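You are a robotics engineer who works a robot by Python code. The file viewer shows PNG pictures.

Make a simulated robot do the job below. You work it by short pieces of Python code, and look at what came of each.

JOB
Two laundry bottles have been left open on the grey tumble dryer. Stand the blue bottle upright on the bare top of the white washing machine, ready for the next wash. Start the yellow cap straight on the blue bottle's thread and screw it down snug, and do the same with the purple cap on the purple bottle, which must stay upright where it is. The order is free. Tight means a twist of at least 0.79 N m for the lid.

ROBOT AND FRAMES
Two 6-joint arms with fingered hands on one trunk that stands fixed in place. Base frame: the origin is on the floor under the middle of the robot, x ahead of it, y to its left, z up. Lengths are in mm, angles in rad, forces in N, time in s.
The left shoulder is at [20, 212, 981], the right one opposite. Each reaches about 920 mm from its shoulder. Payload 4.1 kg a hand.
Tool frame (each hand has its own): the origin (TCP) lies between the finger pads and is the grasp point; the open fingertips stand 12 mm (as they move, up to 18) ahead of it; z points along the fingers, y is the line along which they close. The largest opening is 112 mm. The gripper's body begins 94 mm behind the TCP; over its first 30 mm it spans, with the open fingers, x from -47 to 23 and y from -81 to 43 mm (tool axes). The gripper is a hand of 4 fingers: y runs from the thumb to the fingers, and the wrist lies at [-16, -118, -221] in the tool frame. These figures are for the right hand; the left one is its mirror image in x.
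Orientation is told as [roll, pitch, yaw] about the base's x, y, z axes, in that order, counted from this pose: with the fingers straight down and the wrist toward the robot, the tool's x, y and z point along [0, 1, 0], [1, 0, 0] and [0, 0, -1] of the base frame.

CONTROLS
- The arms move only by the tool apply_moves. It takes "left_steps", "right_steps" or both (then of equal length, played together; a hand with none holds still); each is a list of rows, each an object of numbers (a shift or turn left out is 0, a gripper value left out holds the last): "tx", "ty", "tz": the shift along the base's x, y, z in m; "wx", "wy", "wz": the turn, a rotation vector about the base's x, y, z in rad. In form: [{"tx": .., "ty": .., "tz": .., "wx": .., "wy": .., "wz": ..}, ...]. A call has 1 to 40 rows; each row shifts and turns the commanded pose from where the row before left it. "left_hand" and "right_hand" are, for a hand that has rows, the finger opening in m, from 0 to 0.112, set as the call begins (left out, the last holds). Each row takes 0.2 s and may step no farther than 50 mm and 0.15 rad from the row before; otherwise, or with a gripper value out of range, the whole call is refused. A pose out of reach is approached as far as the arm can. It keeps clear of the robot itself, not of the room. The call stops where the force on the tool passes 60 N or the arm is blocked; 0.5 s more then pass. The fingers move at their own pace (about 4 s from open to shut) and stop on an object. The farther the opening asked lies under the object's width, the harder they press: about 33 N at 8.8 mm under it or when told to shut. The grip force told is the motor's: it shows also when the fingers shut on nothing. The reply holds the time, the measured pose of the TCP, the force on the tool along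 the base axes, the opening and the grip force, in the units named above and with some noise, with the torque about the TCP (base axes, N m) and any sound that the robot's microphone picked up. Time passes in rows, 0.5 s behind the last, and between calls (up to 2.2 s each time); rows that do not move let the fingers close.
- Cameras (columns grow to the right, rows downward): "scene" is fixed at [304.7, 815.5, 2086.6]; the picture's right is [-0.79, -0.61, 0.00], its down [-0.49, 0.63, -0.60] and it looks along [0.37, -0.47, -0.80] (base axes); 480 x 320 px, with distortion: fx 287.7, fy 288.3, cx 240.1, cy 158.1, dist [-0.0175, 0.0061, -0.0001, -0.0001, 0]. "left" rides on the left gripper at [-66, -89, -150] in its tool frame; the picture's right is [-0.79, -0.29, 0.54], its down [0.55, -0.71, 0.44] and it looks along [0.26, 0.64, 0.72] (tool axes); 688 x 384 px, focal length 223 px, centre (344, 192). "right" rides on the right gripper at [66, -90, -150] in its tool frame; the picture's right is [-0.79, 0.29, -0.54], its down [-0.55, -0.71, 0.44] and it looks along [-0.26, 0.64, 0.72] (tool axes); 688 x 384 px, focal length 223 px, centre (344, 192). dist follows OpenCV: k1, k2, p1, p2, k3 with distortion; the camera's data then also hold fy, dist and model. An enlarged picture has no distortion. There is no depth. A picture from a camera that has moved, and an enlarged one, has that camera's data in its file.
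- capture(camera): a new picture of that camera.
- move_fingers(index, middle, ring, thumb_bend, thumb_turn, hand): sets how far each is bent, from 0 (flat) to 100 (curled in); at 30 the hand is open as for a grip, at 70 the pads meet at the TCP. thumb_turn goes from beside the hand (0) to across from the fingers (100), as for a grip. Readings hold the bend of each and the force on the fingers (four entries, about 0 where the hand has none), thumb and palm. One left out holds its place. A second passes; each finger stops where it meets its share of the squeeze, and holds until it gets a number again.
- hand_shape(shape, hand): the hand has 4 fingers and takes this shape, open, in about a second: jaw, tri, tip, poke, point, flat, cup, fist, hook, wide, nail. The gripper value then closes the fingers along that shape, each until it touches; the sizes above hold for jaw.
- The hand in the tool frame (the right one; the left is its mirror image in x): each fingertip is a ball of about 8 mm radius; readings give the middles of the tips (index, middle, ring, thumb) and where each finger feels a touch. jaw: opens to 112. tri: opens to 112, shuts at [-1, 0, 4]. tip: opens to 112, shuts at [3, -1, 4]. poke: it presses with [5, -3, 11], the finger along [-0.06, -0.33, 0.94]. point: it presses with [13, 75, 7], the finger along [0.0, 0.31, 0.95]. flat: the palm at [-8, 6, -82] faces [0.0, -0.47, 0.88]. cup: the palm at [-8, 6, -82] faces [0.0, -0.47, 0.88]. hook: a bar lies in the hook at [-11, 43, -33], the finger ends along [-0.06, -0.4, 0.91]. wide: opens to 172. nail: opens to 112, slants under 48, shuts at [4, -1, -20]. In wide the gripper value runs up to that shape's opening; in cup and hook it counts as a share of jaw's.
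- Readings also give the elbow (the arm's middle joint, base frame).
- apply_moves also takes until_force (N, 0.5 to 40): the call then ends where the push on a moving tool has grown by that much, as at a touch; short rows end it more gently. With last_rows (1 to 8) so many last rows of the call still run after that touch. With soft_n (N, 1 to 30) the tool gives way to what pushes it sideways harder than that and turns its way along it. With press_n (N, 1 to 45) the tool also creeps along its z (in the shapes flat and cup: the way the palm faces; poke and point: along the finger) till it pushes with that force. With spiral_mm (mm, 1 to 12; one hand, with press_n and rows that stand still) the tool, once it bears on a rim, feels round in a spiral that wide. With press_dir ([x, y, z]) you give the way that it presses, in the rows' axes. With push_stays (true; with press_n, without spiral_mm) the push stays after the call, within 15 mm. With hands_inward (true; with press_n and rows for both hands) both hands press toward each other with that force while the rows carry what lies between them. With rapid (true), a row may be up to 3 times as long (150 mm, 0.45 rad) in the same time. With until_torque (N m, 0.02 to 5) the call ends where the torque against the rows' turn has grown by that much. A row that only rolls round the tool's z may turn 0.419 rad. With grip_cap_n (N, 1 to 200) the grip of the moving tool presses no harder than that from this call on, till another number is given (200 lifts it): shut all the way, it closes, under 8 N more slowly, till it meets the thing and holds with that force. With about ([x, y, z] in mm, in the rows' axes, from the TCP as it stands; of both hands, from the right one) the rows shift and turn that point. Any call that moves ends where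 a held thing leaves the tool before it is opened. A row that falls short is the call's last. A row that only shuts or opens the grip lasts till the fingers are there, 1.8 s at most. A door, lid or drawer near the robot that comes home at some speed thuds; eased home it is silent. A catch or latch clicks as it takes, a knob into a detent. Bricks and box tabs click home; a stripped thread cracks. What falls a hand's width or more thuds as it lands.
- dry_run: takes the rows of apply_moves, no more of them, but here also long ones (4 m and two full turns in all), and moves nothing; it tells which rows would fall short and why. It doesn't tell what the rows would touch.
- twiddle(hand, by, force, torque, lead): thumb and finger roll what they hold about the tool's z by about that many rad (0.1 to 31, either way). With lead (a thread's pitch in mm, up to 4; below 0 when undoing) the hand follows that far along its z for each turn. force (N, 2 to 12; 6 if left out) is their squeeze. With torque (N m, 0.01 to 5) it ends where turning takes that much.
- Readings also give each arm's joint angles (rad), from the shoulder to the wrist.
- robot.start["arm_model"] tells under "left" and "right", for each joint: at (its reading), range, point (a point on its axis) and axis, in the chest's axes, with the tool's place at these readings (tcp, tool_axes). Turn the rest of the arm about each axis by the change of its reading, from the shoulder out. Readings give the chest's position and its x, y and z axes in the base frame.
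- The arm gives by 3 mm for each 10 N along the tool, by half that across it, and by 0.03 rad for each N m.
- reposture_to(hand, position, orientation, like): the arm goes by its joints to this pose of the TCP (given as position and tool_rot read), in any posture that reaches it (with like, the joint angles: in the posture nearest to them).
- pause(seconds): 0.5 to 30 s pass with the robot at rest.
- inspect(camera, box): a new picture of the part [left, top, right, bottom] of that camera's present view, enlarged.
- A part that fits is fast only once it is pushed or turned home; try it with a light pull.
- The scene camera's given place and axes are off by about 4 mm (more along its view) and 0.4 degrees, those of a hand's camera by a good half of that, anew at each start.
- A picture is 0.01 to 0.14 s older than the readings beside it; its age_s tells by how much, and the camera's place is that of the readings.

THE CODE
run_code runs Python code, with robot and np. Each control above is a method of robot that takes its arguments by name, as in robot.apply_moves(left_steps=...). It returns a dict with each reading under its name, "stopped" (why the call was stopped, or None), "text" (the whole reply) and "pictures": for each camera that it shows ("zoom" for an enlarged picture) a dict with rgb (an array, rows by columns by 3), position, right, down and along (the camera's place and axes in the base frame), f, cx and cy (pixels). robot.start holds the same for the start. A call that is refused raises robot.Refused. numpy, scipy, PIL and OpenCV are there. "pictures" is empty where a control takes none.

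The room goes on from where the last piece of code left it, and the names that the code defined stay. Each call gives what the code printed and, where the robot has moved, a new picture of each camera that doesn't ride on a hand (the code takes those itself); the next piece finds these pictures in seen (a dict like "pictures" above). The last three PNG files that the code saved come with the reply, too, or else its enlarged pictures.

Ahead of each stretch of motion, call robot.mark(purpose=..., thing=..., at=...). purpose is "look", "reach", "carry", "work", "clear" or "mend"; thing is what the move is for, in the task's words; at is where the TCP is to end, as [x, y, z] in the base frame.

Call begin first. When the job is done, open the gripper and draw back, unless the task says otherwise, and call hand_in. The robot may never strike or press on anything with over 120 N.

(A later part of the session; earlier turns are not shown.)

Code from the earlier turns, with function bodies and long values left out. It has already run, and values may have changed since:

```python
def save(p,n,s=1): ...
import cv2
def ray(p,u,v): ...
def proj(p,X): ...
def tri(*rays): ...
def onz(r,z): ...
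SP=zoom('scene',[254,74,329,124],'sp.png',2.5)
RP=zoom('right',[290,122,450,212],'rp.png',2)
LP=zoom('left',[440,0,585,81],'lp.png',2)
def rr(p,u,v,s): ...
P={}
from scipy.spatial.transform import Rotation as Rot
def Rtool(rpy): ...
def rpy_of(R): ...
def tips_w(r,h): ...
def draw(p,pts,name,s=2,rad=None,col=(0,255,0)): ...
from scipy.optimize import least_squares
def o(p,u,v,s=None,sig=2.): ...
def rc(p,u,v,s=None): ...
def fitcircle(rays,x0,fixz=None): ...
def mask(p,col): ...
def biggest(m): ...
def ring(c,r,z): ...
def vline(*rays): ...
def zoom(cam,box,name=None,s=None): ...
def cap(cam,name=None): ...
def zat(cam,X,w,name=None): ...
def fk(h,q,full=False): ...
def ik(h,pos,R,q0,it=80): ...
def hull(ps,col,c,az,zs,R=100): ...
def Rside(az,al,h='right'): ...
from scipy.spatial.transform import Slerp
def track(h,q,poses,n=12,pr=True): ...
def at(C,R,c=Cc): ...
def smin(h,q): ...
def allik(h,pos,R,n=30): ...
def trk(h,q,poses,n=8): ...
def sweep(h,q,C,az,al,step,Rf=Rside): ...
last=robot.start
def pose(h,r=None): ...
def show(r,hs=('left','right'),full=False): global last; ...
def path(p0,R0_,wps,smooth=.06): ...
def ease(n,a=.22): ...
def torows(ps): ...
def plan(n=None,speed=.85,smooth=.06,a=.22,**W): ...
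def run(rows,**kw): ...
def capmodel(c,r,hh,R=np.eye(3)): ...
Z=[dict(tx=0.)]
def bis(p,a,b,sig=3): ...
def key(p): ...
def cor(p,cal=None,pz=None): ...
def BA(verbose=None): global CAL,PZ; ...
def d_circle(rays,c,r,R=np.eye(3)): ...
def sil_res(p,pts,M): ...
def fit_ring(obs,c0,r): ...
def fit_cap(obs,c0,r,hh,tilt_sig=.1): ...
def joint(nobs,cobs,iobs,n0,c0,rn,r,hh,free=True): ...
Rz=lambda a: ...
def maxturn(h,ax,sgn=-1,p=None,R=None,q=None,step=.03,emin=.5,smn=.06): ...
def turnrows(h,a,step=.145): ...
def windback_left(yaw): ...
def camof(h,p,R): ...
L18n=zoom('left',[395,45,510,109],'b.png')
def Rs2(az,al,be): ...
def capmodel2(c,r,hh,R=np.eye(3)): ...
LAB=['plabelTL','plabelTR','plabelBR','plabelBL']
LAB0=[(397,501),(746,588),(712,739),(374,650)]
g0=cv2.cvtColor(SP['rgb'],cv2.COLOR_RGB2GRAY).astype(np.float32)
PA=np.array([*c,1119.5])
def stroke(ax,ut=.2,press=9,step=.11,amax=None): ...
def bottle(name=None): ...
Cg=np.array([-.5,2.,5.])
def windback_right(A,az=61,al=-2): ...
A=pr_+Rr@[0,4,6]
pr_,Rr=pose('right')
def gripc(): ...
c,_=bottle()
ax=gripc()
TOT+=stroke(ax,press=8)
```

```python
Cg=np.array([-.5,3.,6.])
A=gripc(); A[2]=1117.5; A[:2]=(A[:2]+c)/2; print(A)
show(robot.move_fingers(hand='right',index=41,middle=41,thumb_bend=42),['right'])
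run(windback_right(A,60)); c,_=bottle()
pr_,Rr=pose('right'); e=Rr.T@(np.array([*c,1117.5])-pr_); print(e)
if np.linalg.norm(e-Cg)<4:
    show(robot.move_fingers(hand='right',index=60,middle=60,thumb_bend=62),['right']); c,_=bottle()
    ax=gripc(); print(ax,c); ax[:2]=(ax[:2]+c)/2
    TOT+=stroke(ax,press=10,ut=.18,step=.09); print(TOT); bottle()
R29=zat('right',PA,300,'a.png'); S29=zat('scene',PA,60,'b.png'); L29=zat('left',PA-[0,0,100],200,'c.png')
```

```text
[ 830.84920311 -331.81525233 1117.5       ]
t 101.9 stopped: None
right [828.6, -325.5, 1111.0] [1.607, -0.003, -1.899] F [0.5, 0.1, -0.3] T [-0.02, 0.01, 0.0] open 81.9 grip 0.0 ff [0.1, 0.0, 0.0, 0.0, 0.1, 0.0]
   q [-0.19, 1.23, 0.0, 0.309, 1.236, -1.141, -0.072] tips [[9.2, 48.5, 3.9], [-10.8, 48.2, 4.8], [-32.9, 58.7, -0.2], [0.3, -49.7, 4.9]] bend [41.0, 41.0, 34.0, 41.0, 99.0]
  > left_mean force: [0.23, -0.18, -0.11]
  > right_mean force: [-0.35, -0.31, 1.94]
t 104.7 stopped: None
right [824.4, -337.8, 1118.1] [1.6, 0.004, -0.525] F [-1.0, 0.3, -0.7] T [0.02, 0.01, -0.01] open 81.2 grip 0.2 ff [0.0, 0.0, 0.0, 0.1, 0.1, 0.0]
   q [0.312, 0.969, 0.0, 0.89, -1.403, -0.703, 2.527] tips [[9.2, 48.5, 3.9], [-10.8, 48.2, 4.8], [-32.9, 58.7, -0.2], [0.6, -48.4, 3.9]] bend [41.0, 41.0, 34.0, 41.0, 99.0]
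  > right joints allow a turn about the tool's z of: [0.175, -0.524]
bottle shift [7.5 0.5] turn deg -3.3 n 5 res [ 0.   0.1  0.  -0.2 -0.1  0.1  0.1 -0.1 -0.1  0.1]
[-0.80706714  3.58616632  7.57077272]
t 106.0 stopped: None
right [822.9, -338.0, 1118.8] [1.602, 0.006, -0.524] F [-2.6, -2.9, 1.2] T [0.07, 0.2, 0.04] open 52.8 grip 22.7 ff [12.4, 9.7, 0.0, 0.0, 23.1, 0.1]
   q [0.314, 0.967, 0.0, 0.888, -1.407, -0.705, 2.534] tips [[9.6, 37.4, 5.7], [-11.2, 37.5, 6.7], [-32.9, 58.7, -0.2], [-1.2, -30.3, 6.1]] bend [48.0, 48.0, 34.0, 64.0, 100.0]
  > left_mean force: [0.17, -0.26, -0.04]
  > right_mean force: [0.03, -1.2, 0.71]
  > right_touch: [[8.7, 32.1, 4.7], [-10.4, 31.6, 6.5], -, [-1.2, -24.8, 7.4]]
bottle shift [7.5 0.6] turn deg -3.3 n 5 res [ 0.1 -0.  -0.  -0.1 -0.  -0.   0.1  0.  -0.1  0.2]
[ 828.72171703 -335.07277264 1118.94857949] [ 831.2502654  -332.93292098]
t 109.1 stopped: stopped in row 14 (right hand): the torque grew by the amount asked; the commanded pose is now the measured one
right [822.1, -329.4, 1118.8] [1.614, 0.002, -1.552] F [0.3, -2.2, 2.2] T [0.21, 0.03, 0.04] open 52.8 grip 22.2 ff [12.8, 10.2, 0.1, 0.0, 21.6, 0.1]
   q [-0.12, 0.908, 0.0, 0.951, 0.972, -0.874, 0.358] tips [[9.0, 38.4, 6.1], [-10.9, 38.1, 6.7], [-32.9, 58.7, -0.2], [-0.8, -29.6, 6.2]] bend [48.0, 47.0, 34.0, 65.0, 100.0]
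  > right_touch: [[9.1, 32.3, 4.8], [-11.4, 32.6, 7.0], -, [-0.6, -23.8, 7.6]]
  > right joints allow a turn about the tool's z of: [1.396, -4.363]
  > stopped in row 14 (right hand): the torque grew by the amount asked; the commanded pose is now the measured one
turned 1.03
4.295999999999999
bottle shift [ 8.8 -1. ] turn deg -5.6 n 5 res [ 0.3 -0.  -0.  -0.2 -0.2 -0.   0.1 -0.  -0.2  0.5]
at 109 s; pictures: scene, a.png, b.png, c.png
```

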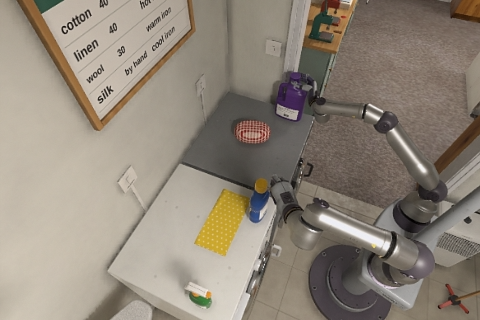

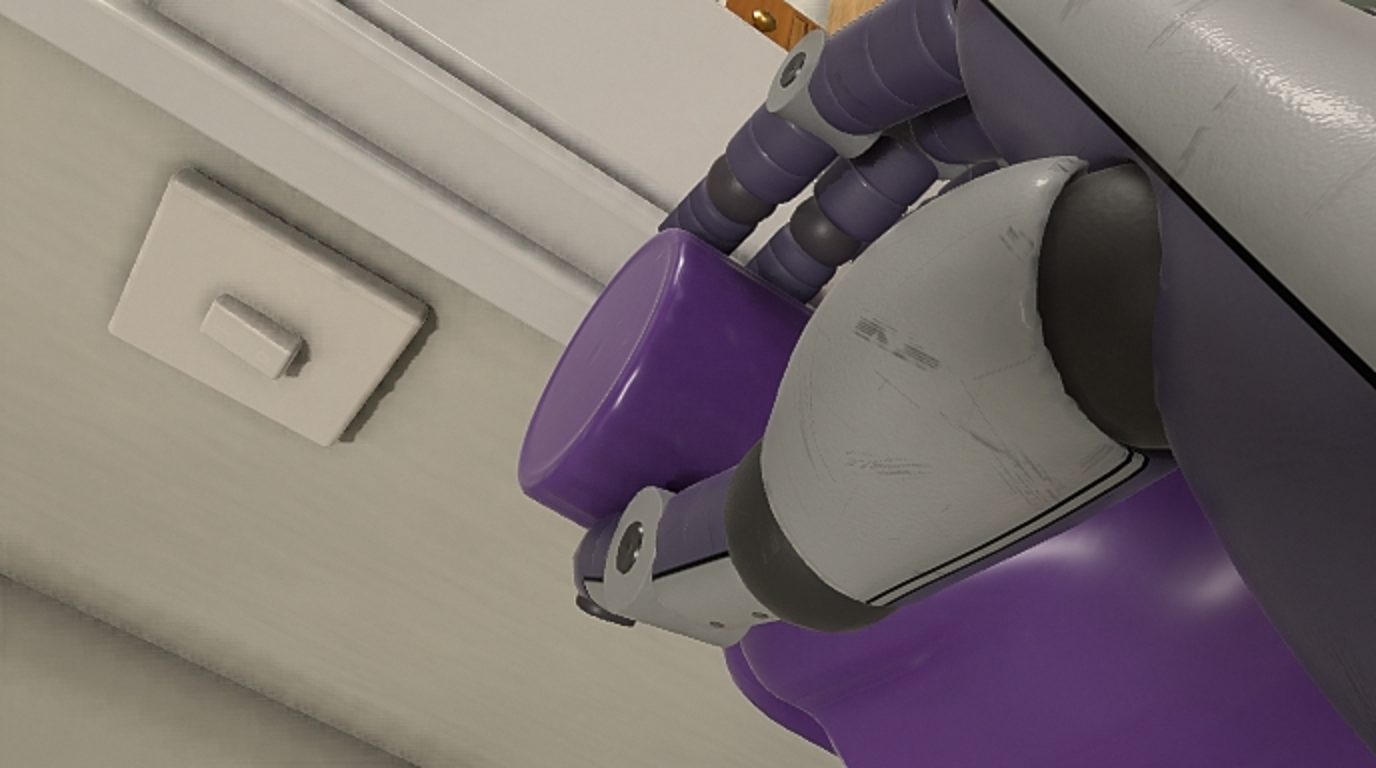

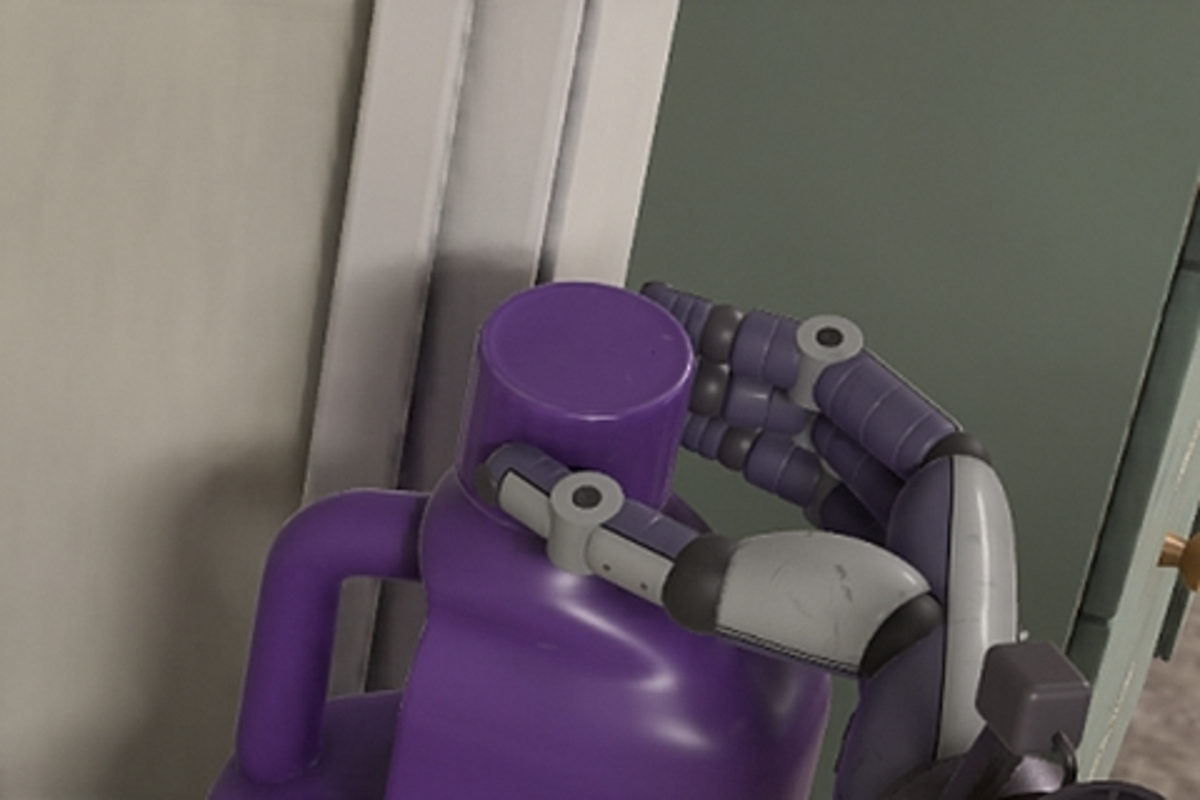

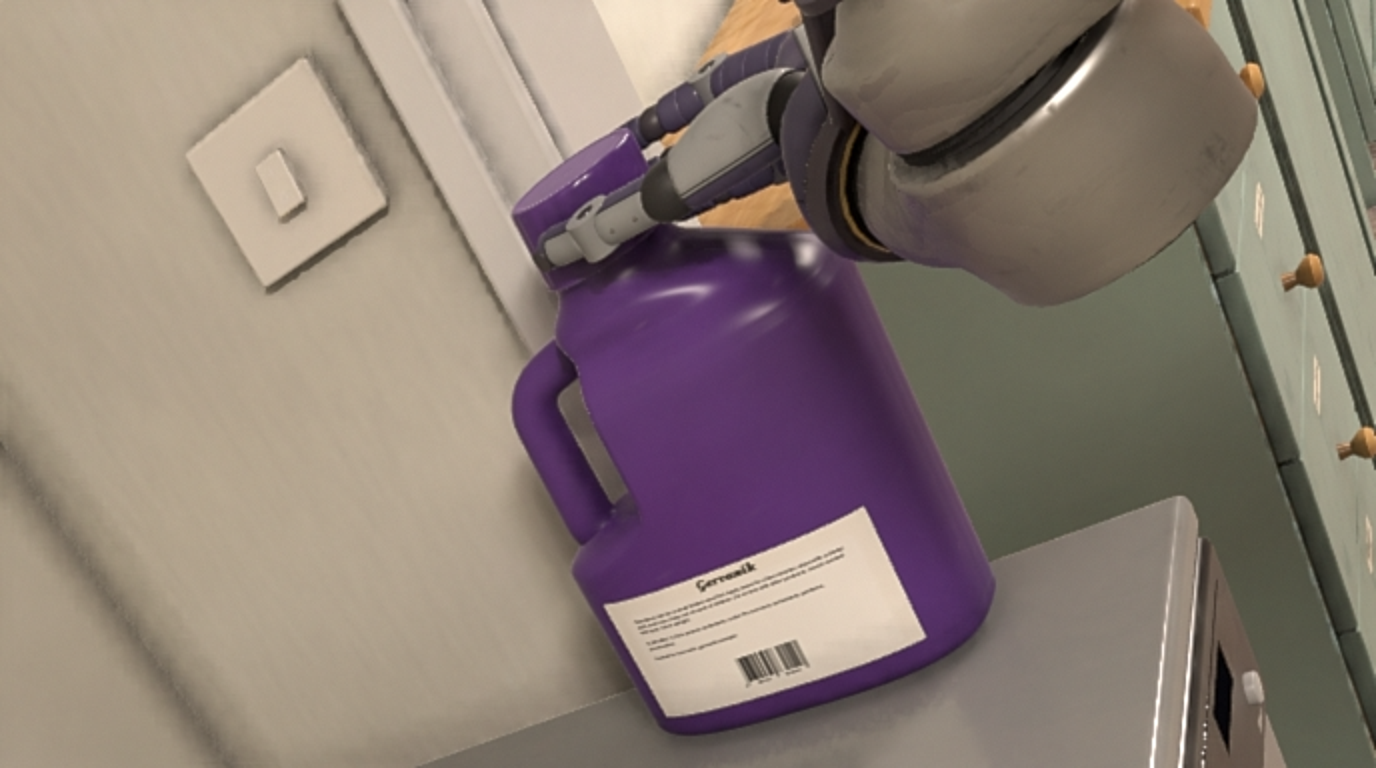

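```python
c,rot=bottle()
d=P['plabelTL']-P['plabelTR']; paz0=np.arctan2(d[1],d[0]); u0=np.array([np.cos(paz0),np.sin(paz0),0]); v0=np.array([-u0[1],u0[0],0]); c0=np.array([823.8,-333.8,0])
print(np.degrees(paz0))
for n in LAB+['pbarTL','pbarTR']: print(n,((P[n]-c0)@u0).round(1),((P[n]-c0)@v0).round(1))
for uv in [(730,242),(850,241),(960,241),(1005,261),(1035,298),(1070,375),(1240,760)]:
    o_,d_=rc(L18n,*uv); X=o_+d_*(((c0-10*v0)-o_)@v0)/(d_@v0); print(uv,((X-c0)@u0).round(),X[2].round())
print('base',[(((X-c0)@u0).round(),((X-c0)@v0).round()) for X in [onz(rc(*q),851) for q in [(SP,550,742),(SP,680,763),(SP,745,750),(RP,402,620),(RP,450,685),(RP,535,709),(LP,650,654),(LP,820,618),(LP,930,520)]]])
def caps(h,q,tips):
    p,R,ps,ax=fk(h,q,True); m=np.array([1 if h=='right' else -1,1,1]); W=lambda *x:p+R@(m*np.array(x,float)); T=p+np.array(tips)@R.T
    fe=ps[4]+ax[4]*((ps[5]-ps[4])@ax[4])
    return [('upper',ps[1],ps[3],55),('elb',ps[3],ps[4],52),('fore',ps[4],fe,42),('wj',ps[5],fe,48),('fl',ps[5],W(-16,-62,-147),42),('palm',W(3,-45,-125),W(8,28,-85),20),('palm2',W(-32,-45,-125),W(-32,22,-85),20),
      ('th1',W(0,-25,-95),W(0,-52,-55),17),('th2',W(0,-52,-55),T[3],12),('cam',W(66,-95,-157),W(20,-85,-160),26),('ix',W(10,28,-85),W(12,58,-45),11),('ix2',W(12,58,-45),T[0],9),('rg',W(-34,55,-45),T[2],10)]
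tt=np.linspace(0,1,14)[:,None]
def clear(A,B):
    best=(1e9,)
    for n1,a,b,r in A:
        for n2,c_,d_,s in B:
            X=a+tt*(b-a); dd=d_-c_; k=np.clip((X-c_)@dd/(dd@dd),0,1); m=np.linalg.norm(X-c_-k[:,None]*dd,axis=1).min()-r-s
            if m<best[0]: best=(round(m),n1,n2)
    return best
A=np.array([*c,1120.]); qR=np.array(last['right_joint angles']); RC_={}
q=qR.copy()
for az in range(0,61,5):
    q,e=ik('right',*at(A,Rside(az,-2),Cg),q); RC_[az]=caps('right',q,last['right_fingertips'])
paz=paz0+rot; u1=np.array([np.cos(paz),np.sin(paz),0]); v1=np.array([-u1[1],u1[0],0])
TL=np.array(last['left_fingertips']); print(TL)
tipsL=np.array([[-11.8,63.1,4.1],[10.8,64.6,4.3],[27,-18,-37],[0,-63.6,2]])
def Rline(az,el,roll,tip):
    d=tip-np.array([16,-118,-221.]); d/=np.linalg.norm(d); up=np.array([0,.779,-.627]); up-=d*(up@d); up/=np.linalg.norm(up)
    az,el,roll=np.radians([az,el,roll]); D=np.array([np.cos(az)*np.cos(el),np.sin(az)*np.cos(el),np.sin(el)]); U=np.array([0,0,1.])-D*D[2]; U/=np.linalg.norm(U)
    return Rot.from_rotvec(-D*roll).as_matrix()@np.stack([D,U,np.cross(D,U)],1)@np.stack([d,up,np.cross(d,up)],1).T
Wp=np.array([*c,1030.])-55*u1+50*v1; print(Wp)
qL=np.array(last['left_joint angles'])
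for az in (-45,-52,-58):
  for el in (-10,0,10):
    for roll in (0,30,60,90):
        R=Rline(az,el,roll,tipsL[0]); p=Wp-R@tipsL[0]
        qs,me,s=trk('left',qL,[(p+[-70,110,20],R),(p,R)],8)
        if me>.002: continue
        LC_=caps('left',qs[-1],tipsL); T=p+tipsL@R.T-np.array([*c,0])
        print(az,el,roll,qs[-1][3:].round(2),'smin %.2f %.2f'%(s.min(),s[-1]),'mid',(T[1]@u1).round(),(T[1]@v1).round(),T[1,2].round(),[clear(LC_,RC_[a]) for a in (10,20,35)])
```

```text
bottle shift [ 8.8 -1. ] turn deg -5.6 n 5 res [ 0.3 -0.  -0.  -0.2 -0.2 -0.   0.1 -0.  -0.2  0.5]
17.843154825713302
plabelTL 63.5 38.1
plabelTR -63.3 38.1
plabelBR -63.5 38.5
plabelBL 64.0 37.5
pbarTL 14.8 45.7
pbarTR -14.8 46.0
(730, 242) -28.0 1084.0
(850, 241) -52.0 1069.0
(960, 241) -73.0 1054.0
(1005, 261) -80.0 1044.0
(1035, 298) -82.0 1032.0
(1070, 375) -82.0 1010.0
(1240, 760) -82.0 890.0
base [(np.float64(-7.0), np.float64(44.0)), (np.float64(-55.0), np.float64(38.0)), (np.float64(-76.0), np.float64(24.0)), (np.float64(-58.0), np.float64(37.0)), (np.float64(-79.0), np.float64(15.0)), (np.float64(-77.0), np.float64(-23.0)), (np.float64(-42.0), np.float64(41.0)), (np.float64(-75.0), np.float64(23.0)), (np.float64(-79.0), np.float64(-11.0))]
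[[-10.4  45.    3.4]
 [ 10.6  45.7   3.2]
 [ 26.7 -21.5 -45.8]
 [  0.5 -46.2   3.4]]
[ 768.24130767 -297.33155806 1030.        ]
-45 -10 60 [0.73 0.24 0.09 0.5 ] smin -0.47 -0.08 mid -47.0 60.0 1011.0 [(-26, 'cam', 'wj'), (-3, 'cam', 'wj'), (39, 'cam', 'wj')]
-45 -10 90 [0.67 0.47 0.18 0.8 ] smin -0.47 -0.12 mid -57.0 55.0 1008.0 [(-14, 'cam', 'wj'), (5, 'th2', 'fl'), (28, 'th2', 'fl')]
-45 0 30 [ 0.65  1.94  0.2  -1.76] smin -0.47 -0.06 mid -39.0 62.0 1020.0 [(6, 'cam', 'wj'), (37, 'cam', 'wj'), (52, 'cam', 'wj')]
-45 0 60 [ 0.64  1.69  0.2  -0.98] smin -0.47 -0.06 mid -45.0 57.0 1011.0 [(-2, 'cam', 'wj'), (24, 'cam', 'wj'), (50, 'cam', 'wj')]
-45 0 90 [ 0.64  1.6   0.24 -0.37] smin -0.47 -0.08 mid -55.0 51.0 1007.0 [(9, 'cam', 'wj'), (19, 'th2', 'fl'), (39, 'th2', 'fl')]
-45 10 30 [ 0.7   2.43  0.47 -2.26] smin -0.47 -0.15 mid -38.0 60.0 1020.0 [(33, 'cam', 'wj'), (57, 'ix', 'th1'), (66, 'ix2', 'th1')]
-45 10 60 [ 0.67  2.3   0.45 -1.61] smin -0.47 -0.14 mid -44.0 55.0 1011.0 [(19, 'cam', 'wj'), (51, 'cam', 'wj'), (68, 'ix2', 'th1')]
-45 10 90 [ 0.66  2.19  0.46 -0.98] smin -0.47 -0.14 mid -53.0 48.0 1008.0 [(32, 'cam', 'wj'), (33, 'th2', 'fl'), (50, 'th2', 'fl')]
-52 -10 0 [ 0.47  0.56  0.27 -0.9 ] smin -0.47 -0.12 mid -35.0 61.0 1031.0 [(18, 'palm', 'fl'), (37, 'ix', 'th1'), (49, 'ix', 'th1')]
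-52 -10 30 [ 0.48  0.52  0.31 -0.34] smin -0.47 -0.13 mid -38.0 61.0 1020.0 [(2, 'cam', 'wj'), (27, 'cam', 'wj'), (55, 'cam', 'wj')]
-52 -10 60 [0.48 0.55 0.37 0.16] smin -0.47 -0.14 mid -46.0 59.0 1011.0 [(-8, 'cam', 'wj'), (18, 'cam', 'wj'), (62, 'cam', 'wj')]
-52 -10 90 [0.46 0.62 0.42 0.61] smin -0.47 -0.14 mid -56.0 55.0 1008.0 [(1, 'th2', 'fl'), (8, 'th2', 'fl'), (35, 'th2', 'wj')]
-52 0 0 [ 0.5   1.48  0.3  -1.81] smin -0.47 -0.09 mid -35.0 61.0 1031.0 [(26, 'palm', 'fl'), (45, 'ix', 'th1'), (57, 'ix', 'th1')]
-52 0 30 [ 0.5   1.33  0.3  -1.15] smin -0.47 -0.09 mid -37.0 60.0 1020.0 [(22, 'cam', 'wj'), (50, 'ix', 'th1'), (63, 'ix2', 'th1')]
-52 0 60 [ 0.51  1.26  0.34 -0.56] smin -0.47 -0.11 mid -44.0 56.0 1011.0 [(17, 'cam', 'wj'), (41, 'cam', 'wj'), (68, 'ix2', 'th1')]
-52 0 90 [ 0.51  1.27  0.39 -0.04] smin -0.47 -0.12 mid -55.0 51.0 1007.0 [(17, 'th2', 'fl'), (22, 'th2', 'fl'), (46, 'th2', 'wj')]
-52 10 0 [ 0.49  2.04  0.48 -2.36] smin -0.47 -0.11 mid -35.0 61.0 1031.0 [(35, 'ix', 'fl'), (52, 'ix', 'fl'), (64, 'ix2', 'th1')]
-52 10 30 [ 0.48  1.91  0.45 -1.72] smin -0.47 -0.11 mid -37.0 58.0 1020.0 [(46, 'cam', 'wj'), (58, 'ix2', 'th1'), (67, 'ix2', 'th1')]
-52 10 60 [ 0.48  1.81  0.47 -1.1 ] smin -0.47 -0.11 mid -43.0 53.0 1011.0 [(37, 'cam', 'wj'), (62, 'ix2', 'th1'), (68, 'ix2', 'th1')]
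-52 10 90 [ 0.47  1.75  0.51 -0.53] smin -0.47 -0.12 mid -53.0 48.0 1008.0 [(33, 'th2', 'fl'), (35, 'th2', 'fl'), (58, 'th2', 'wj')]
-58 0 0 [ 0.26  1.12  0.45 -1.43] smin -0.47 -0.07 mid -34.0 59.0 1031.0 [(34, 'palm', 'fl'), (46, 'ix', 'th1'), (58, 'ix', 'th1')]
-58 0 30 [ 0.27  1.04  0.47 -0.85] smin -0.47 -0.07 mid -36.0 58.0 1020.0 [(38, 'cam', 'wj'), (50, 'ix', 'th1'), (64, 'ix2', 'th1')]
-58 0 60 [ 0.27  1.02  0.52 -0.31] smin -0.47 -0.08 mid -44.0 55.0 1011.0 [(33, 'cam', 'wj'), (58, 'cam', 'wj'), (68, 'ix2', 'th1')]
-58 0 90 [0.27 1.05 0.57 0.19] smin -0.48 -0.08 mid -54.0 51.0 1007.0 [(18, 'th2', 'fl'), (27, 'th2', 'fl'), (49, 'th2', 'wj')]
-58 10 0 [ 0.18  1.55  0.51 -1.82] smin -0.47 -0.05 mid -34.0 59.0 1031.0 [(40, 'ix', 'fl'), (55, 'ix', 'th1'), (65, 'ix2', 'th1')]
-58 10 30 [ 0.18  1.46  0.52 -1.22] smin -0.47 -0.05 mid -36.0 56.0 1020.0 [(52, 'ix', 'fl'), (58, 'ix', 'th1'), (67, 'ix2', 'th1')]
-58 10 60 [ 0.18  1.4   0.56 -0.65] smin -0.47 -0.05 mid -43.0 52.0 1011.0 [(54, 'ix2', 'palm2'), (63, 'ix2', 'th1'), (68, 'ix2', 'th1')]
-58 10 90 [ 0.19  1.4   0.61 -0.13] smin -0.48 -0.06 mid -53.0 48.0 1008.0 [(32, 'th2', 'fl'), (39, 'th2', 'fl'), (61, 'th2', 'wj')]
at 109 s; pictures: 268_zoom.png
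```

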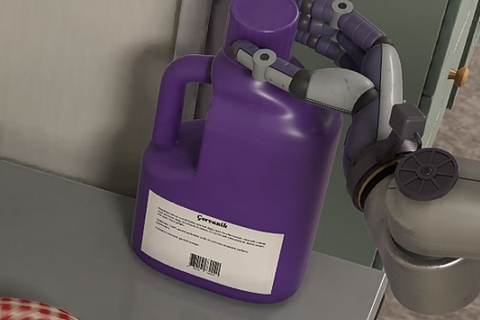

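```python
Rw=Rline(-50,7,88,tipsL[0]); Wp=np.array([*c,1036.])-54*u1+49.8*v1; pw=Wp-Rw@tipsL[0]
nrm=np.cos(.255)*v1-np.sin(.255)*u1
T=pw+tipsL@Rw.T-np.array([*c,0]); print((T@u1).round(1),(T@v1).round(1),T[:,2].round())
A=gripc(); A[:2]=(A[:2]+2*c)/3; A[2]=1120.5; print(A); Cg=np.array([-.5,0,4.5])
pl,Rl=pose('left'); Rm=Slerp([0,1],Rot.from_matrix([Rl,Rw]))
wl=[(np.array([520,170,1170.]),Rm(.35).as_matrix()),(pw+[-55,100,15],Rw),(pw+10*nrm,Rw)]
p,R=pose('right'); az0=np.degrees(np.arctan2(R[1,2],R[0,2]))
wr=[at(A,Rside(a,-2),Cg) for a in np.linspace(az0,53,6)[1:]]
NL=19; NR=8
fl,LL=path(pl,Rl,wl,.05); fr,LR=path(p,R,wr,.03); print(LL,LR)
PL=[fl(u) for u in ease(NL)]; PR=[fr(u) for u in ease(NR,.12)]; PR+=[PR[-1]]*(NL-NR)
ql=np.array(last['left_joint angles']); qr=np.array(last['right_joint angles'])
ENV=[('blue',np.array([598,298,900.]),np.array([598,298,1040.]),56),('bcap',np.array([598,298,1040.]),np.array([598,298,1105.]),30),('bundle',np.array([860,-65,895.]),np.array([935,-52,895.]),62)]
for a_,b_ in zip(PL,PR):
    ql,e1=ik('left',*a_,ql); qr,e2=ik('right',*b_,qr); CL=caps('left',ql,tipsL)
    print(a_[0].round(),ql[3:].round(2),'%.3f %.2f %.3f'%(e1,smin('left',ql),e2),clear(CL,caps('right',qr,last['right_fingertips'])),clear(CL,ENV),round(min(min(a[2],b[2])-r for n,a,b,r in CL[2:])))
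rowsW=dict(left_steps=torows(PL),right_steps=torows(PR)); print(robot.dry_run(**rowsW)['text'])
print([(a,clear(CL,RC_[a])) for a in (0,5,10,20,30,50)])
```

```text
[ -54.   -51.6 -124.1 -177.4] [ 49.8  49.2 105.2  75.7] [1036. 1013.  994. 1019.]
[ 831.00650686 -334.19400757 1120.5       ]
13.97699076569548 6.042917183708964
[ 499.  339. 1190.] [ 1.3   0.56  1.03 -1.1 ] 0.000 -0.47 0.000 (314, 'upper', 'upper') (84, 'ix2', 'bcap') 1149
[ 500.  328. 1188.] [ 1.31  0.57  1.02 -1.07] 0.000 -0.48 0.000 (314, 'upper', 'upper') (83, 'ix2', 'bcap') 1147
[ 503.  308. 1186.] [ 1.34  0.58  1.   -1.01] 0.000 -0.48 0.000 (314, 'upper', 'upper') (84, 'ix2', 'bcap') 1145
[ 506.  278. 1183.] [ 1.38  0.61  0.96 -0.93] 0.000 -0.47 0.000 (314, 'upper', 'upper') (90, 'ix2', 'bcap') 1141
[ 511.  238. 1178.] [ 1.43  0.66  0.9  -0.84] 0.000 -0.46 0.000 (314, 'upper', 'upper') (86, 'rg', 'bcap') 1136
[ 517.  198. 1172.] [ 1.47  0.72  0.84 -0.77] 0.000 -0.43 0.000 (314, 'upper', 'upper') (86, 'rg', 'bcap') 1132
[ 526.  158. 1164.] [ 1.51  0.81  0.77 -0.74] 0.000 -0.41 0.000 (314, 'upper', 'upper') (91, 'palm2', 'bcap') 1124
[ 538.  119. 1151.] [ 1.53  0.92  0.71 -0.74] 0.000 -0.38 0.000 (314, 'upper', 'upper') (89, 'palm2', 'bcap') 1113
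[ 552.   81. 1137.] [ 1.54  1.05  0.66 -0.77] 0.000 -0.35 0.000 (314, 'upper', 'upper') (90, 'fl', 'bcap') 1101
[ 566.   42. 1123.] [ 1.54  1.21  0.63 -0.82] 0.000 -0.33 0.000 (314, 'upper', 'upper') (89, 'fl', 'bcap') 1089
[ 580.    3. 1109.] [ 1.53  1.37  0.61 -0.89] 0.000 -0.31 0.000 (314, 'upper', 'upper') (88, 'wj', 'bcap') 1078
[ 594.  -36. 1095.] [ 1.51  1.55  0.61 -0.96] 0.000 -0.29 0.000 (288, 'ix2', 'th2') (81, 'wj', 'bcap') 1066
[ 608.  -74. 1080.] [ 1.47  1.72  0.62 -1.03] 0.000 -0.29 0.000 (250, 'ix2', 'th2') (79, 'wj', 'bcap') 1052
[ 622. -113. 1066.] [ 1.42  1.87  0.64 -1.08] 0.000 -0.29 0.000 (213, 'ix2', 'th2') (85, 'wj', 'blue') 1028
[ 636. -152. 1052.] [ 1.35  2.    0.66 -1.1 ] 0.000 -0.29 0.000 (178, 'ix2', 'th2') (103, 'wj', 'blue') 999
[ 652. -191. 1040.] [ 1.23  2.08  0.66 -1.08] 0.000 -0.28 0.000 (142, 'th2', 'wj') (129, 'fore', 'blue') 976
[ 671. -228. 1031.] [ 1.06  2.08  0.6  -1.  ] 0.000 -0.24 0.000 (107, 'th2', 'wj') (131, 'palm2', 'bundle') 963
[ 686. -256. 1026.] [ 0.88  2.    0.54 -0.88] 0.000 -0.19 0.000 (83, 'th2', 'wj') (129, 'palm2', 'bundle') 957
[ 696. -276. 1023.] [ 0.73  1.9   0.48 -0.75] 0.000 -0.16 0.000 (70, 'th2', 'wj') (131, 'palm2', 'bundle') 954
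[ 702. -286. 1021.] [ 0.63  1.82  0.45 -0.65] 0.000 -0.14 0.000 (63, 'th2', 'wj') (133, 'palm2', 'bundle') 952
every row is in reach
left fingertips at the last pose, as now bent (base frame): [[747.0, -289.0, 1033.0], [748.0, -289.0, 1012.0], [680.0, -240.0, 993.0], [656.0, -290.0, 1019.0]]
right fingertips at the last pose, as now bent (base frame): [[863.0, -356.0, 1128.0], [864.0, -354.0, 1108.0], [877.0, -372.0, 1085.0], [810.0, -315.0, 1118.0]]
[(0, (9, 'cam', 'wj')), (5, (24, 'th1', 'fl')), (10, (25, 'th2', 'fl')), (20, (29, 'th2', 'fl')), (30, (46, 'th2', 'fl')), (50, (54, 'th2', 'wj'))]
at 109 s; pictures: scene
```

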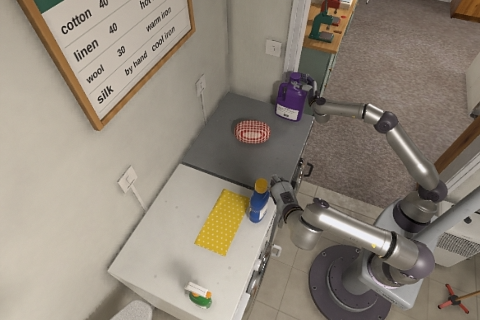

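```python
show(robot.move_fingers(hand='right',index=41,middle=41,thumb_bend=42),['right'])
c2,rot2=bottle()
A[:2]=c2+[-.5,-.5]
p,R=pose('right'); wr=[at(A,Rside(a,-2),Cg) for a in np.linspace(az0,53,6)[1:]]
fr,LR=path(p,R,wr,.03); PR=[fr(u) for u in ease(NR,.12)]; PR+=[PR[-1]]*(NL-NR); rowsW['right_steps']=torows(PR)
d=robot.dry_run(**rowsW)['text']; assert d.startswith('every') and np.linalg.norm(c2-c)<4,d
robot.mark(purpose='reach',thing='purple bottle',at=[float(x) for x in pw])
run(rowsW,left_hand=.112); c,rot=bottle()
paz=paz0+rot; u1=np.array([np.cos(paz),np.sin(paz),0]); v1=np.array([-u1[1],u1[0],0])
T=tips_w(last,'left')-np.array([*c,0]); print((T@u1).round(1),(T@v1).round(1),T[:,2].round())
pr_,Rr=pose('right'); print(Rr.T@(np.array([*c,1120])-pr_))
R30=zat('right',PA,300,'a.png'); S30=zat('scene',[760,-290,1030],120,'b.png'); L30=cap('left','c.png')
```

```text
t 110.5 stopped: None
right [824.2, -328.6, 1117.2] [1.612, -0.003, -1.551] F [-0.2, 0.7, -1.1] T [0.02, -0.02, 0.0] open 82.6 grip 0.1 ff [0.1, 0.1, 0.1, 0.0, 0.1, 0.1]
   q [-0.122, 0.911, 0.0, 0.948, 0.97, -0.876, 0.356] tips [[9.7, 48.6, 5.0], [-10.5, 48.9, 3.7], [-32.9, 58.7, -0.2], [-0.1, -49.0, 3.3]] bend [41.0, 41.0, 34.0, 41.0, 99.0]
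  > left_mean force: [0.03, -0.21, 0.15]
  > right_mean force: [-0.57, -0.17, 0.6]
bottle shift [ 8.9 -1.2] turn deg -5.5 n 5 res [ 0.1  0.1 -0.1  0.   0.  -0.2  0.1 -0.1 -0.2  0.2]
t 114.7 stopped: None
left [701.3, -286.2, 1021.0] [-1.571, -0.048, 0.023] F [-0.8, -0.7, -0.6] T [0.0, -0.04, 0.01] open 112.1 grip 0.0 ff [0.1, 0.1, 0.0, 0.0, 0.1, 0.1]
   q [-0.422, 1.333, 0.0, 0.635, 1.829, 0.459, -0.663] tips [[-11.7, 63.4, 4.4], [10.5, 63.6, 3.5], [26.7, -21.5, -45.8], [-0.3, -65.2, 1.7]] bend [30.0, 30.0, 94.0, 30.0, 97.0]
right [829.0, -339.1, 1121.3] [1.604, 0.009, -0.65] F [-0.8, -0.8, 0.6] T [-0.01, 0.01, 0.02] open 81.4 grip 0.0 ff [0.1, 0.0, 0.1, 0.0, 0.1, 0.1]
   q [0.248, 0.887, 0.0, 1.061, -1.098, -0.581, 2.239] tips [[9.7, 48.6, 5.0], [-10.5, 48.9, 3.7], [-32.9, 58.7, -0.2], [-0.1, -47.7, 2.9]] bend [41.0, 41.0, 34.0, 42.0, 99.0]
  > left joints allow a turn about the tool's z of: [0.524, 0.0]
  > right joints allow a turn about the tool's z of: [0.175, -0.698]
bottle shift [ 9.  -1.3] turn deg -5.3 n 3 res [ 0.1  0.1  0.1 -0.1 -0.2 -0. ]
[ -57.1  -55.7 -128.6 -182. ] [ 59.6  60.2 125.   87.2] [1036. 1014.  993. 1018.]
[-1.4848457   0.49631172  5.67636492]
at 115 s; pictures: scene, a.png, b.png, c.png
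```

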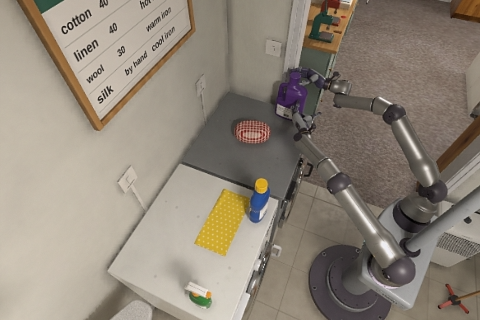

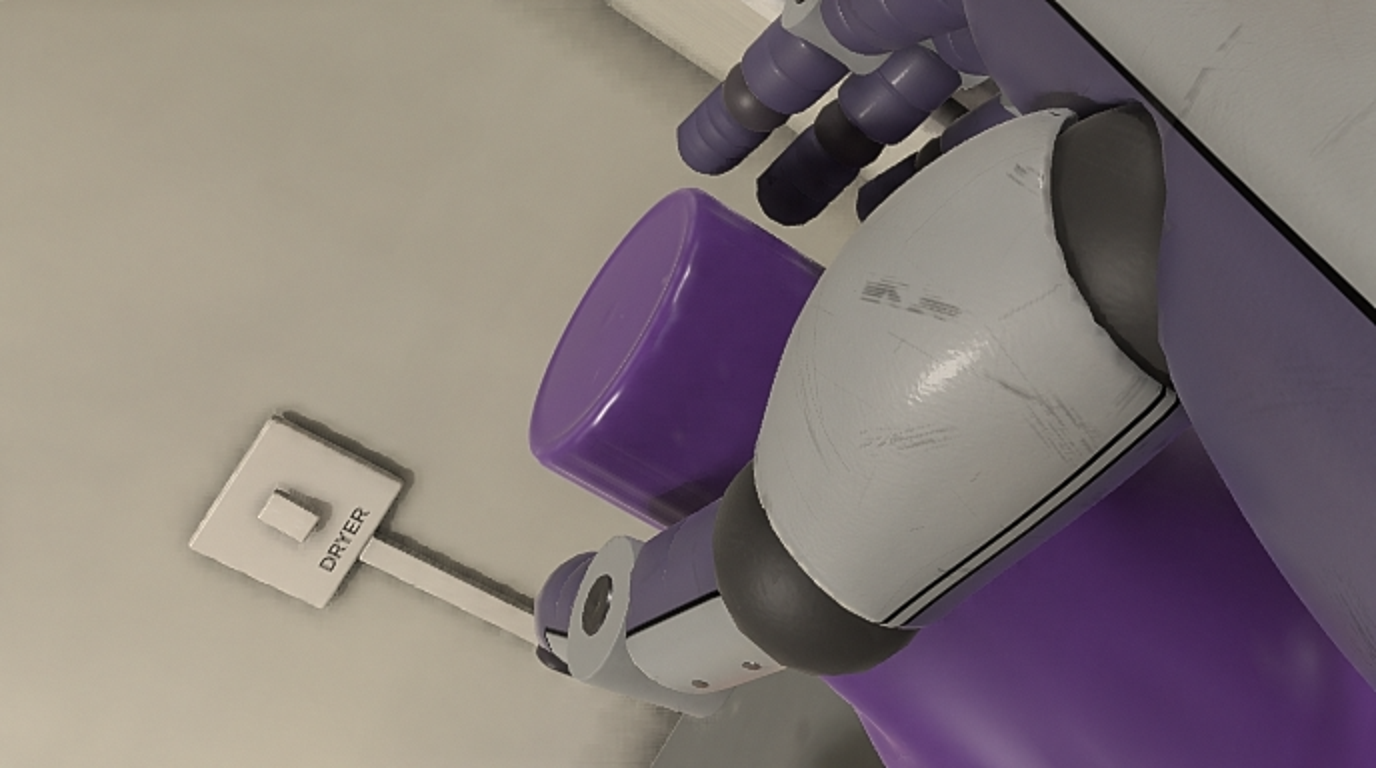

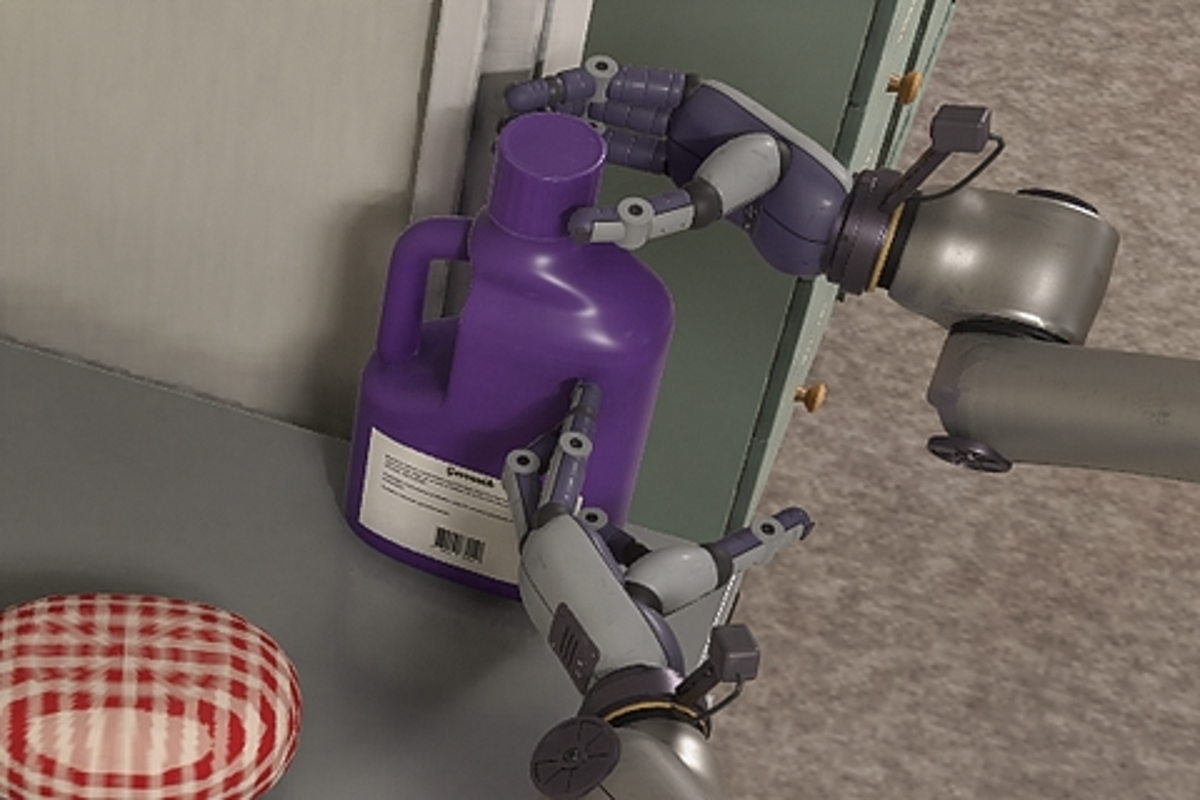

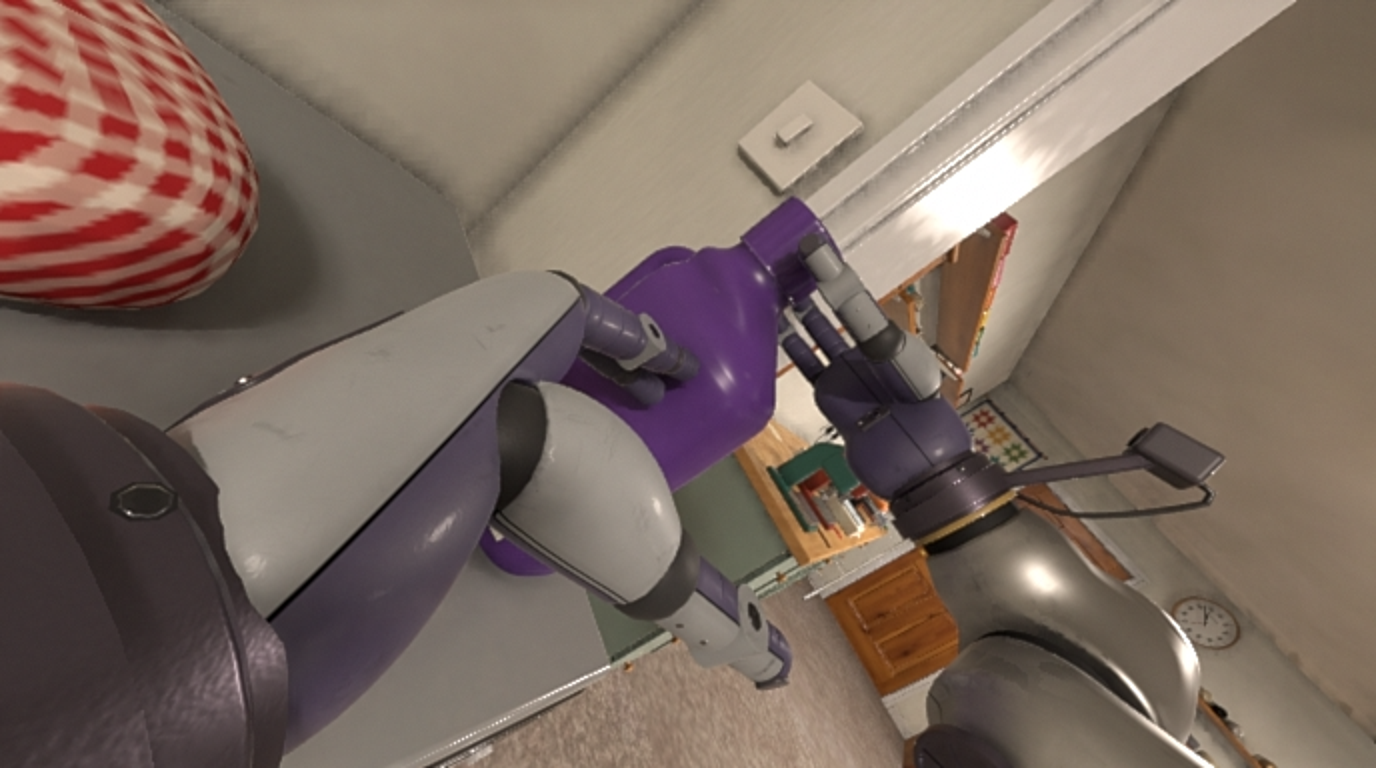

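```python
robot.mark(purpose='work',thing='purple cap',at=[829,-339,1121])
run(dict(right_steps=Z),right_hand=.03); c,rot=bottle()
L31=zat('left',[830,-335,1090],200,'a.png'); R31=zat('right',PA,300,'b.png')
```

```text
t 116.2 stopped: None
right [829.1, -339.4, 1121.2] [1.602, 0.007, -0.648] F [2.3, -1.3, -0.7] T [-0.09, -0.1, 0.08] open 45.6 grip 32.8 ff [18.4, 10.3, 4.2, 0.1, 30.8, 0.1]
   q [0.25, 0.888, 0.0, 1.058, -1.105, -0.585, 2.243] tips [[9.0, 31.7, 4.2], [-10.8, 32.7, 4.0], [-31.3, 32.4, -0.3], [0.2, -34.1, 3.3]] bend [52.0, 52.0, 52.0, 55.0, 100.0]
  > left_mean force: [-0.17, 0.01, 0.09]
  > right_mean force: [1.05, -0.56, 0.08]
  > right_touch: [[8.8, 27.7, 4.6], [-10.8, 28.6, 3.4], [-33.7, 28.5, 0.9], [-0.5, -28.9, 3.9]]
  > right joints allow a turn about the tool's z of: [0.175, -0.698]
bottle shift [ 9.  -1.3] turn deg -5.3 n 3 res [ 0.1  0.1  0.1 -0.1 -0.2 -0. ]
at 116 s; pictures: scene, a.png, b.png
```

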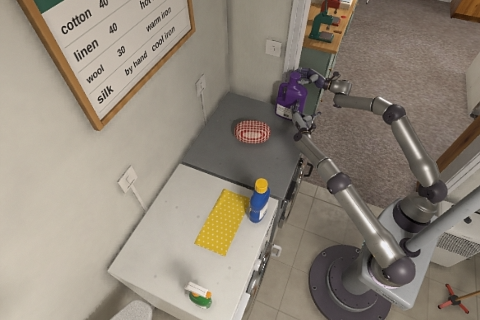

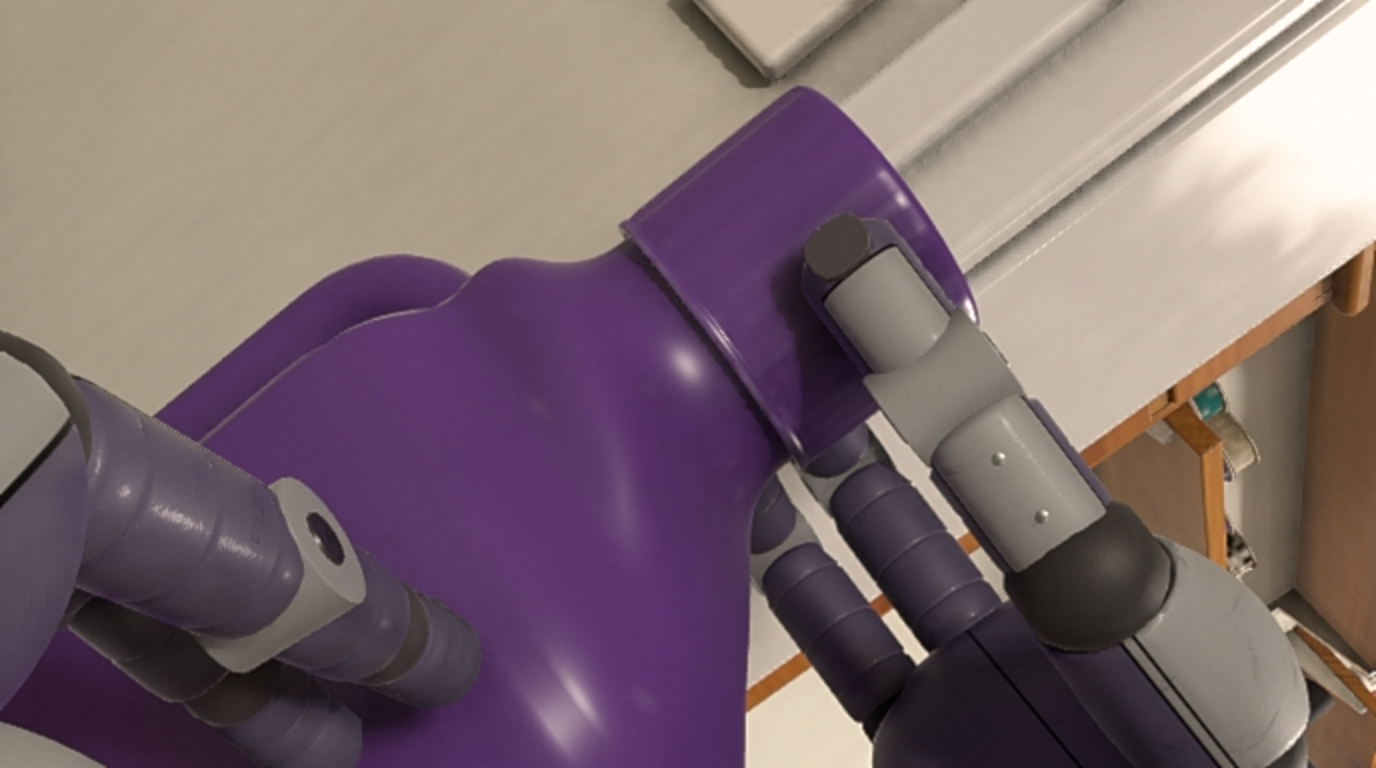

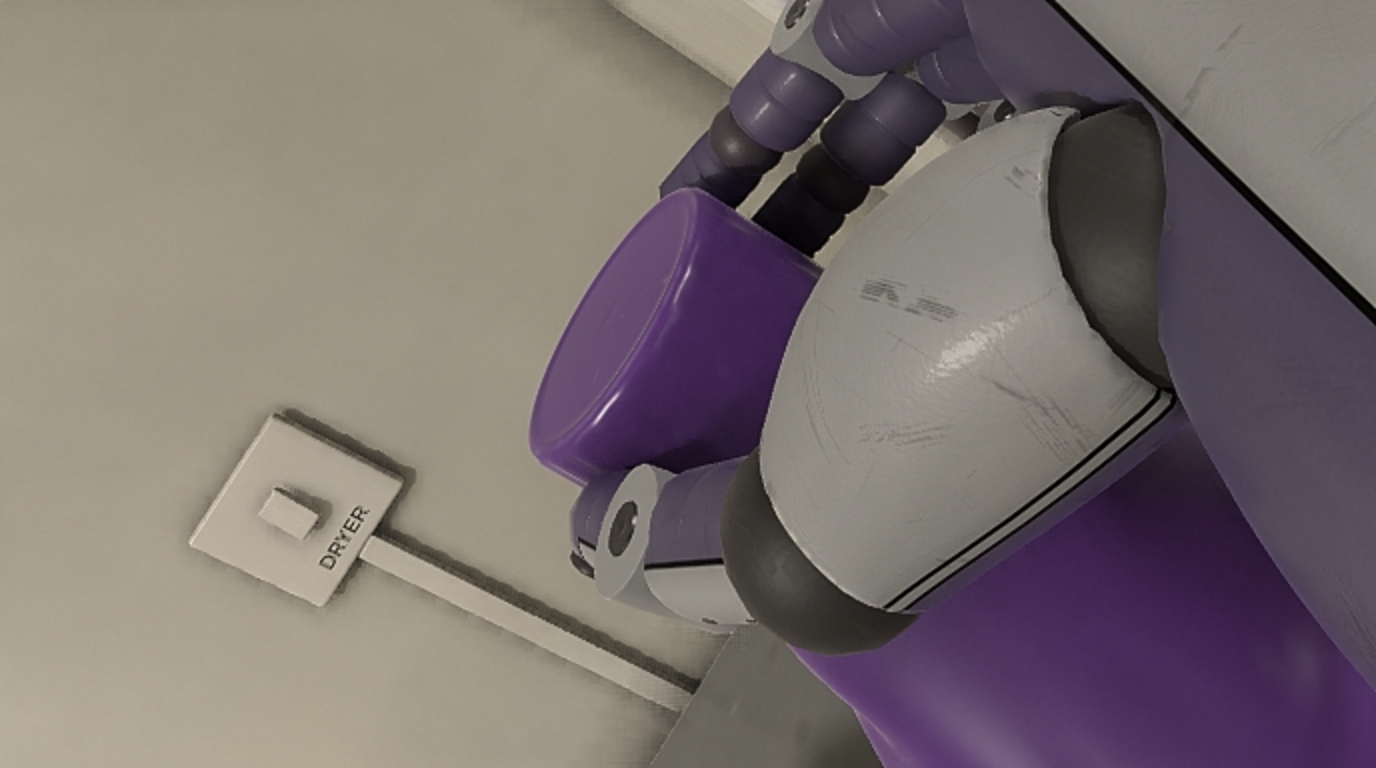

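```python
robot.mark(purpose='reach',thing='purple bottle',at=[float(x) for x in pw-3*nrm])
dv=-nrm*13.5/1000/6
run(dict(left_steps=[dict(tx=float(dv[0]),ty=float(dv[1]))]*6),until_force=7); show(last,['right']); c,rot=bottle()
L32=zat('left',[830,-335,1070],230,'a.png')
```

```text
t 118.1 stopped: stopped in row 6 (left hand): the force on the tool changed by as much as was asked; the commanded pose now lies on the row's line, as far along as the tool got
left [708.4, -295.4, 1020.1] [-1.569, -0.045, 0.033] F [-4.1, 3.6, -0.4] T [0.05, 0.04, 0.22] open 111.4 grip 0.0 ff [0.0, 4.5, 0.0, 0.0, 0.0, 0.0]
   q [-0.443, 1.375, 0.0, 0.531, 1.717, 0.414, -0.529] tips [[-11.7, 63.4, 4.4], [11.5, 61.7, 4.1], [26.7, -21.5, -45.8], [-0.3, -65.2, 1.7]] bend [30.0, 31.0, 94.0, 30.0, 97.0]
  > left_touch: [-, [12.8, 67.4, 12.3], -, -]
  > right_touch: [[9.3, 28.2, 4.4], [-10.5, 27.9, 4.0], [-33.9, 28.7, 1.6], [-0.6, -27.6, 4.3]]
  > left joints allow a turn about the tool's z of: [0.349, 0.0]
  > stopped in row 6 (left hand): the force on the tool changed by as much as was asked; the commanded pose now lies on the row's line, as far along as the tool got
t 118.1 stopped: stopped in row 6 (left hand): the force on the tool changed by as much as was asked; the commanded pose now lies on the row's line, as far along as the tool got
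right [828.6, -340.6, 1120.4] [1.601, 0.002, -0.645] F [2.8, -1.3, 0.2] T [-0.07, -0.05, 0.15] open 44.9 grip 32.8 ff [19.0, 10.6, 4.3, 0.0, 30.8, 0.0]
   q [0.253, 0.892, 0.0, 1.049, -1.115, -0.59, 2.25] tips [[8.8, 32.7, 4.9], [-10.8, 32.7, 4.0], [-31.1, 33.5, 1.7], [0.2, -34.1, 3.3]] bend [52.0, 52.0, 52.0, 55.0, 100.0]
  > left_touch: [-, [12.8, 67.4, 12.3], -, -]
  > right_touch: [[9.3, 28.2, 4.4], [-10.5, 27.9, 4.0], [-33.9, 28.7, 1.6], [-0.6, -27.6, 4.3]]
  > left joints allow a turn about the tool's z of: [0.349, 0.0]
  > stopped in row 6 (left hand): the force on the tool changed by as much as was asked; the commanded pose now lies on the row's line, as far along as the tool got
bottle shift [ 8.8 -2.1] turn deg -5.1 n 3 res [ 0.1  0.1  0.1 -0.1 -0.3 -0. ]
at 118 s; pictures: scene, a.png
```

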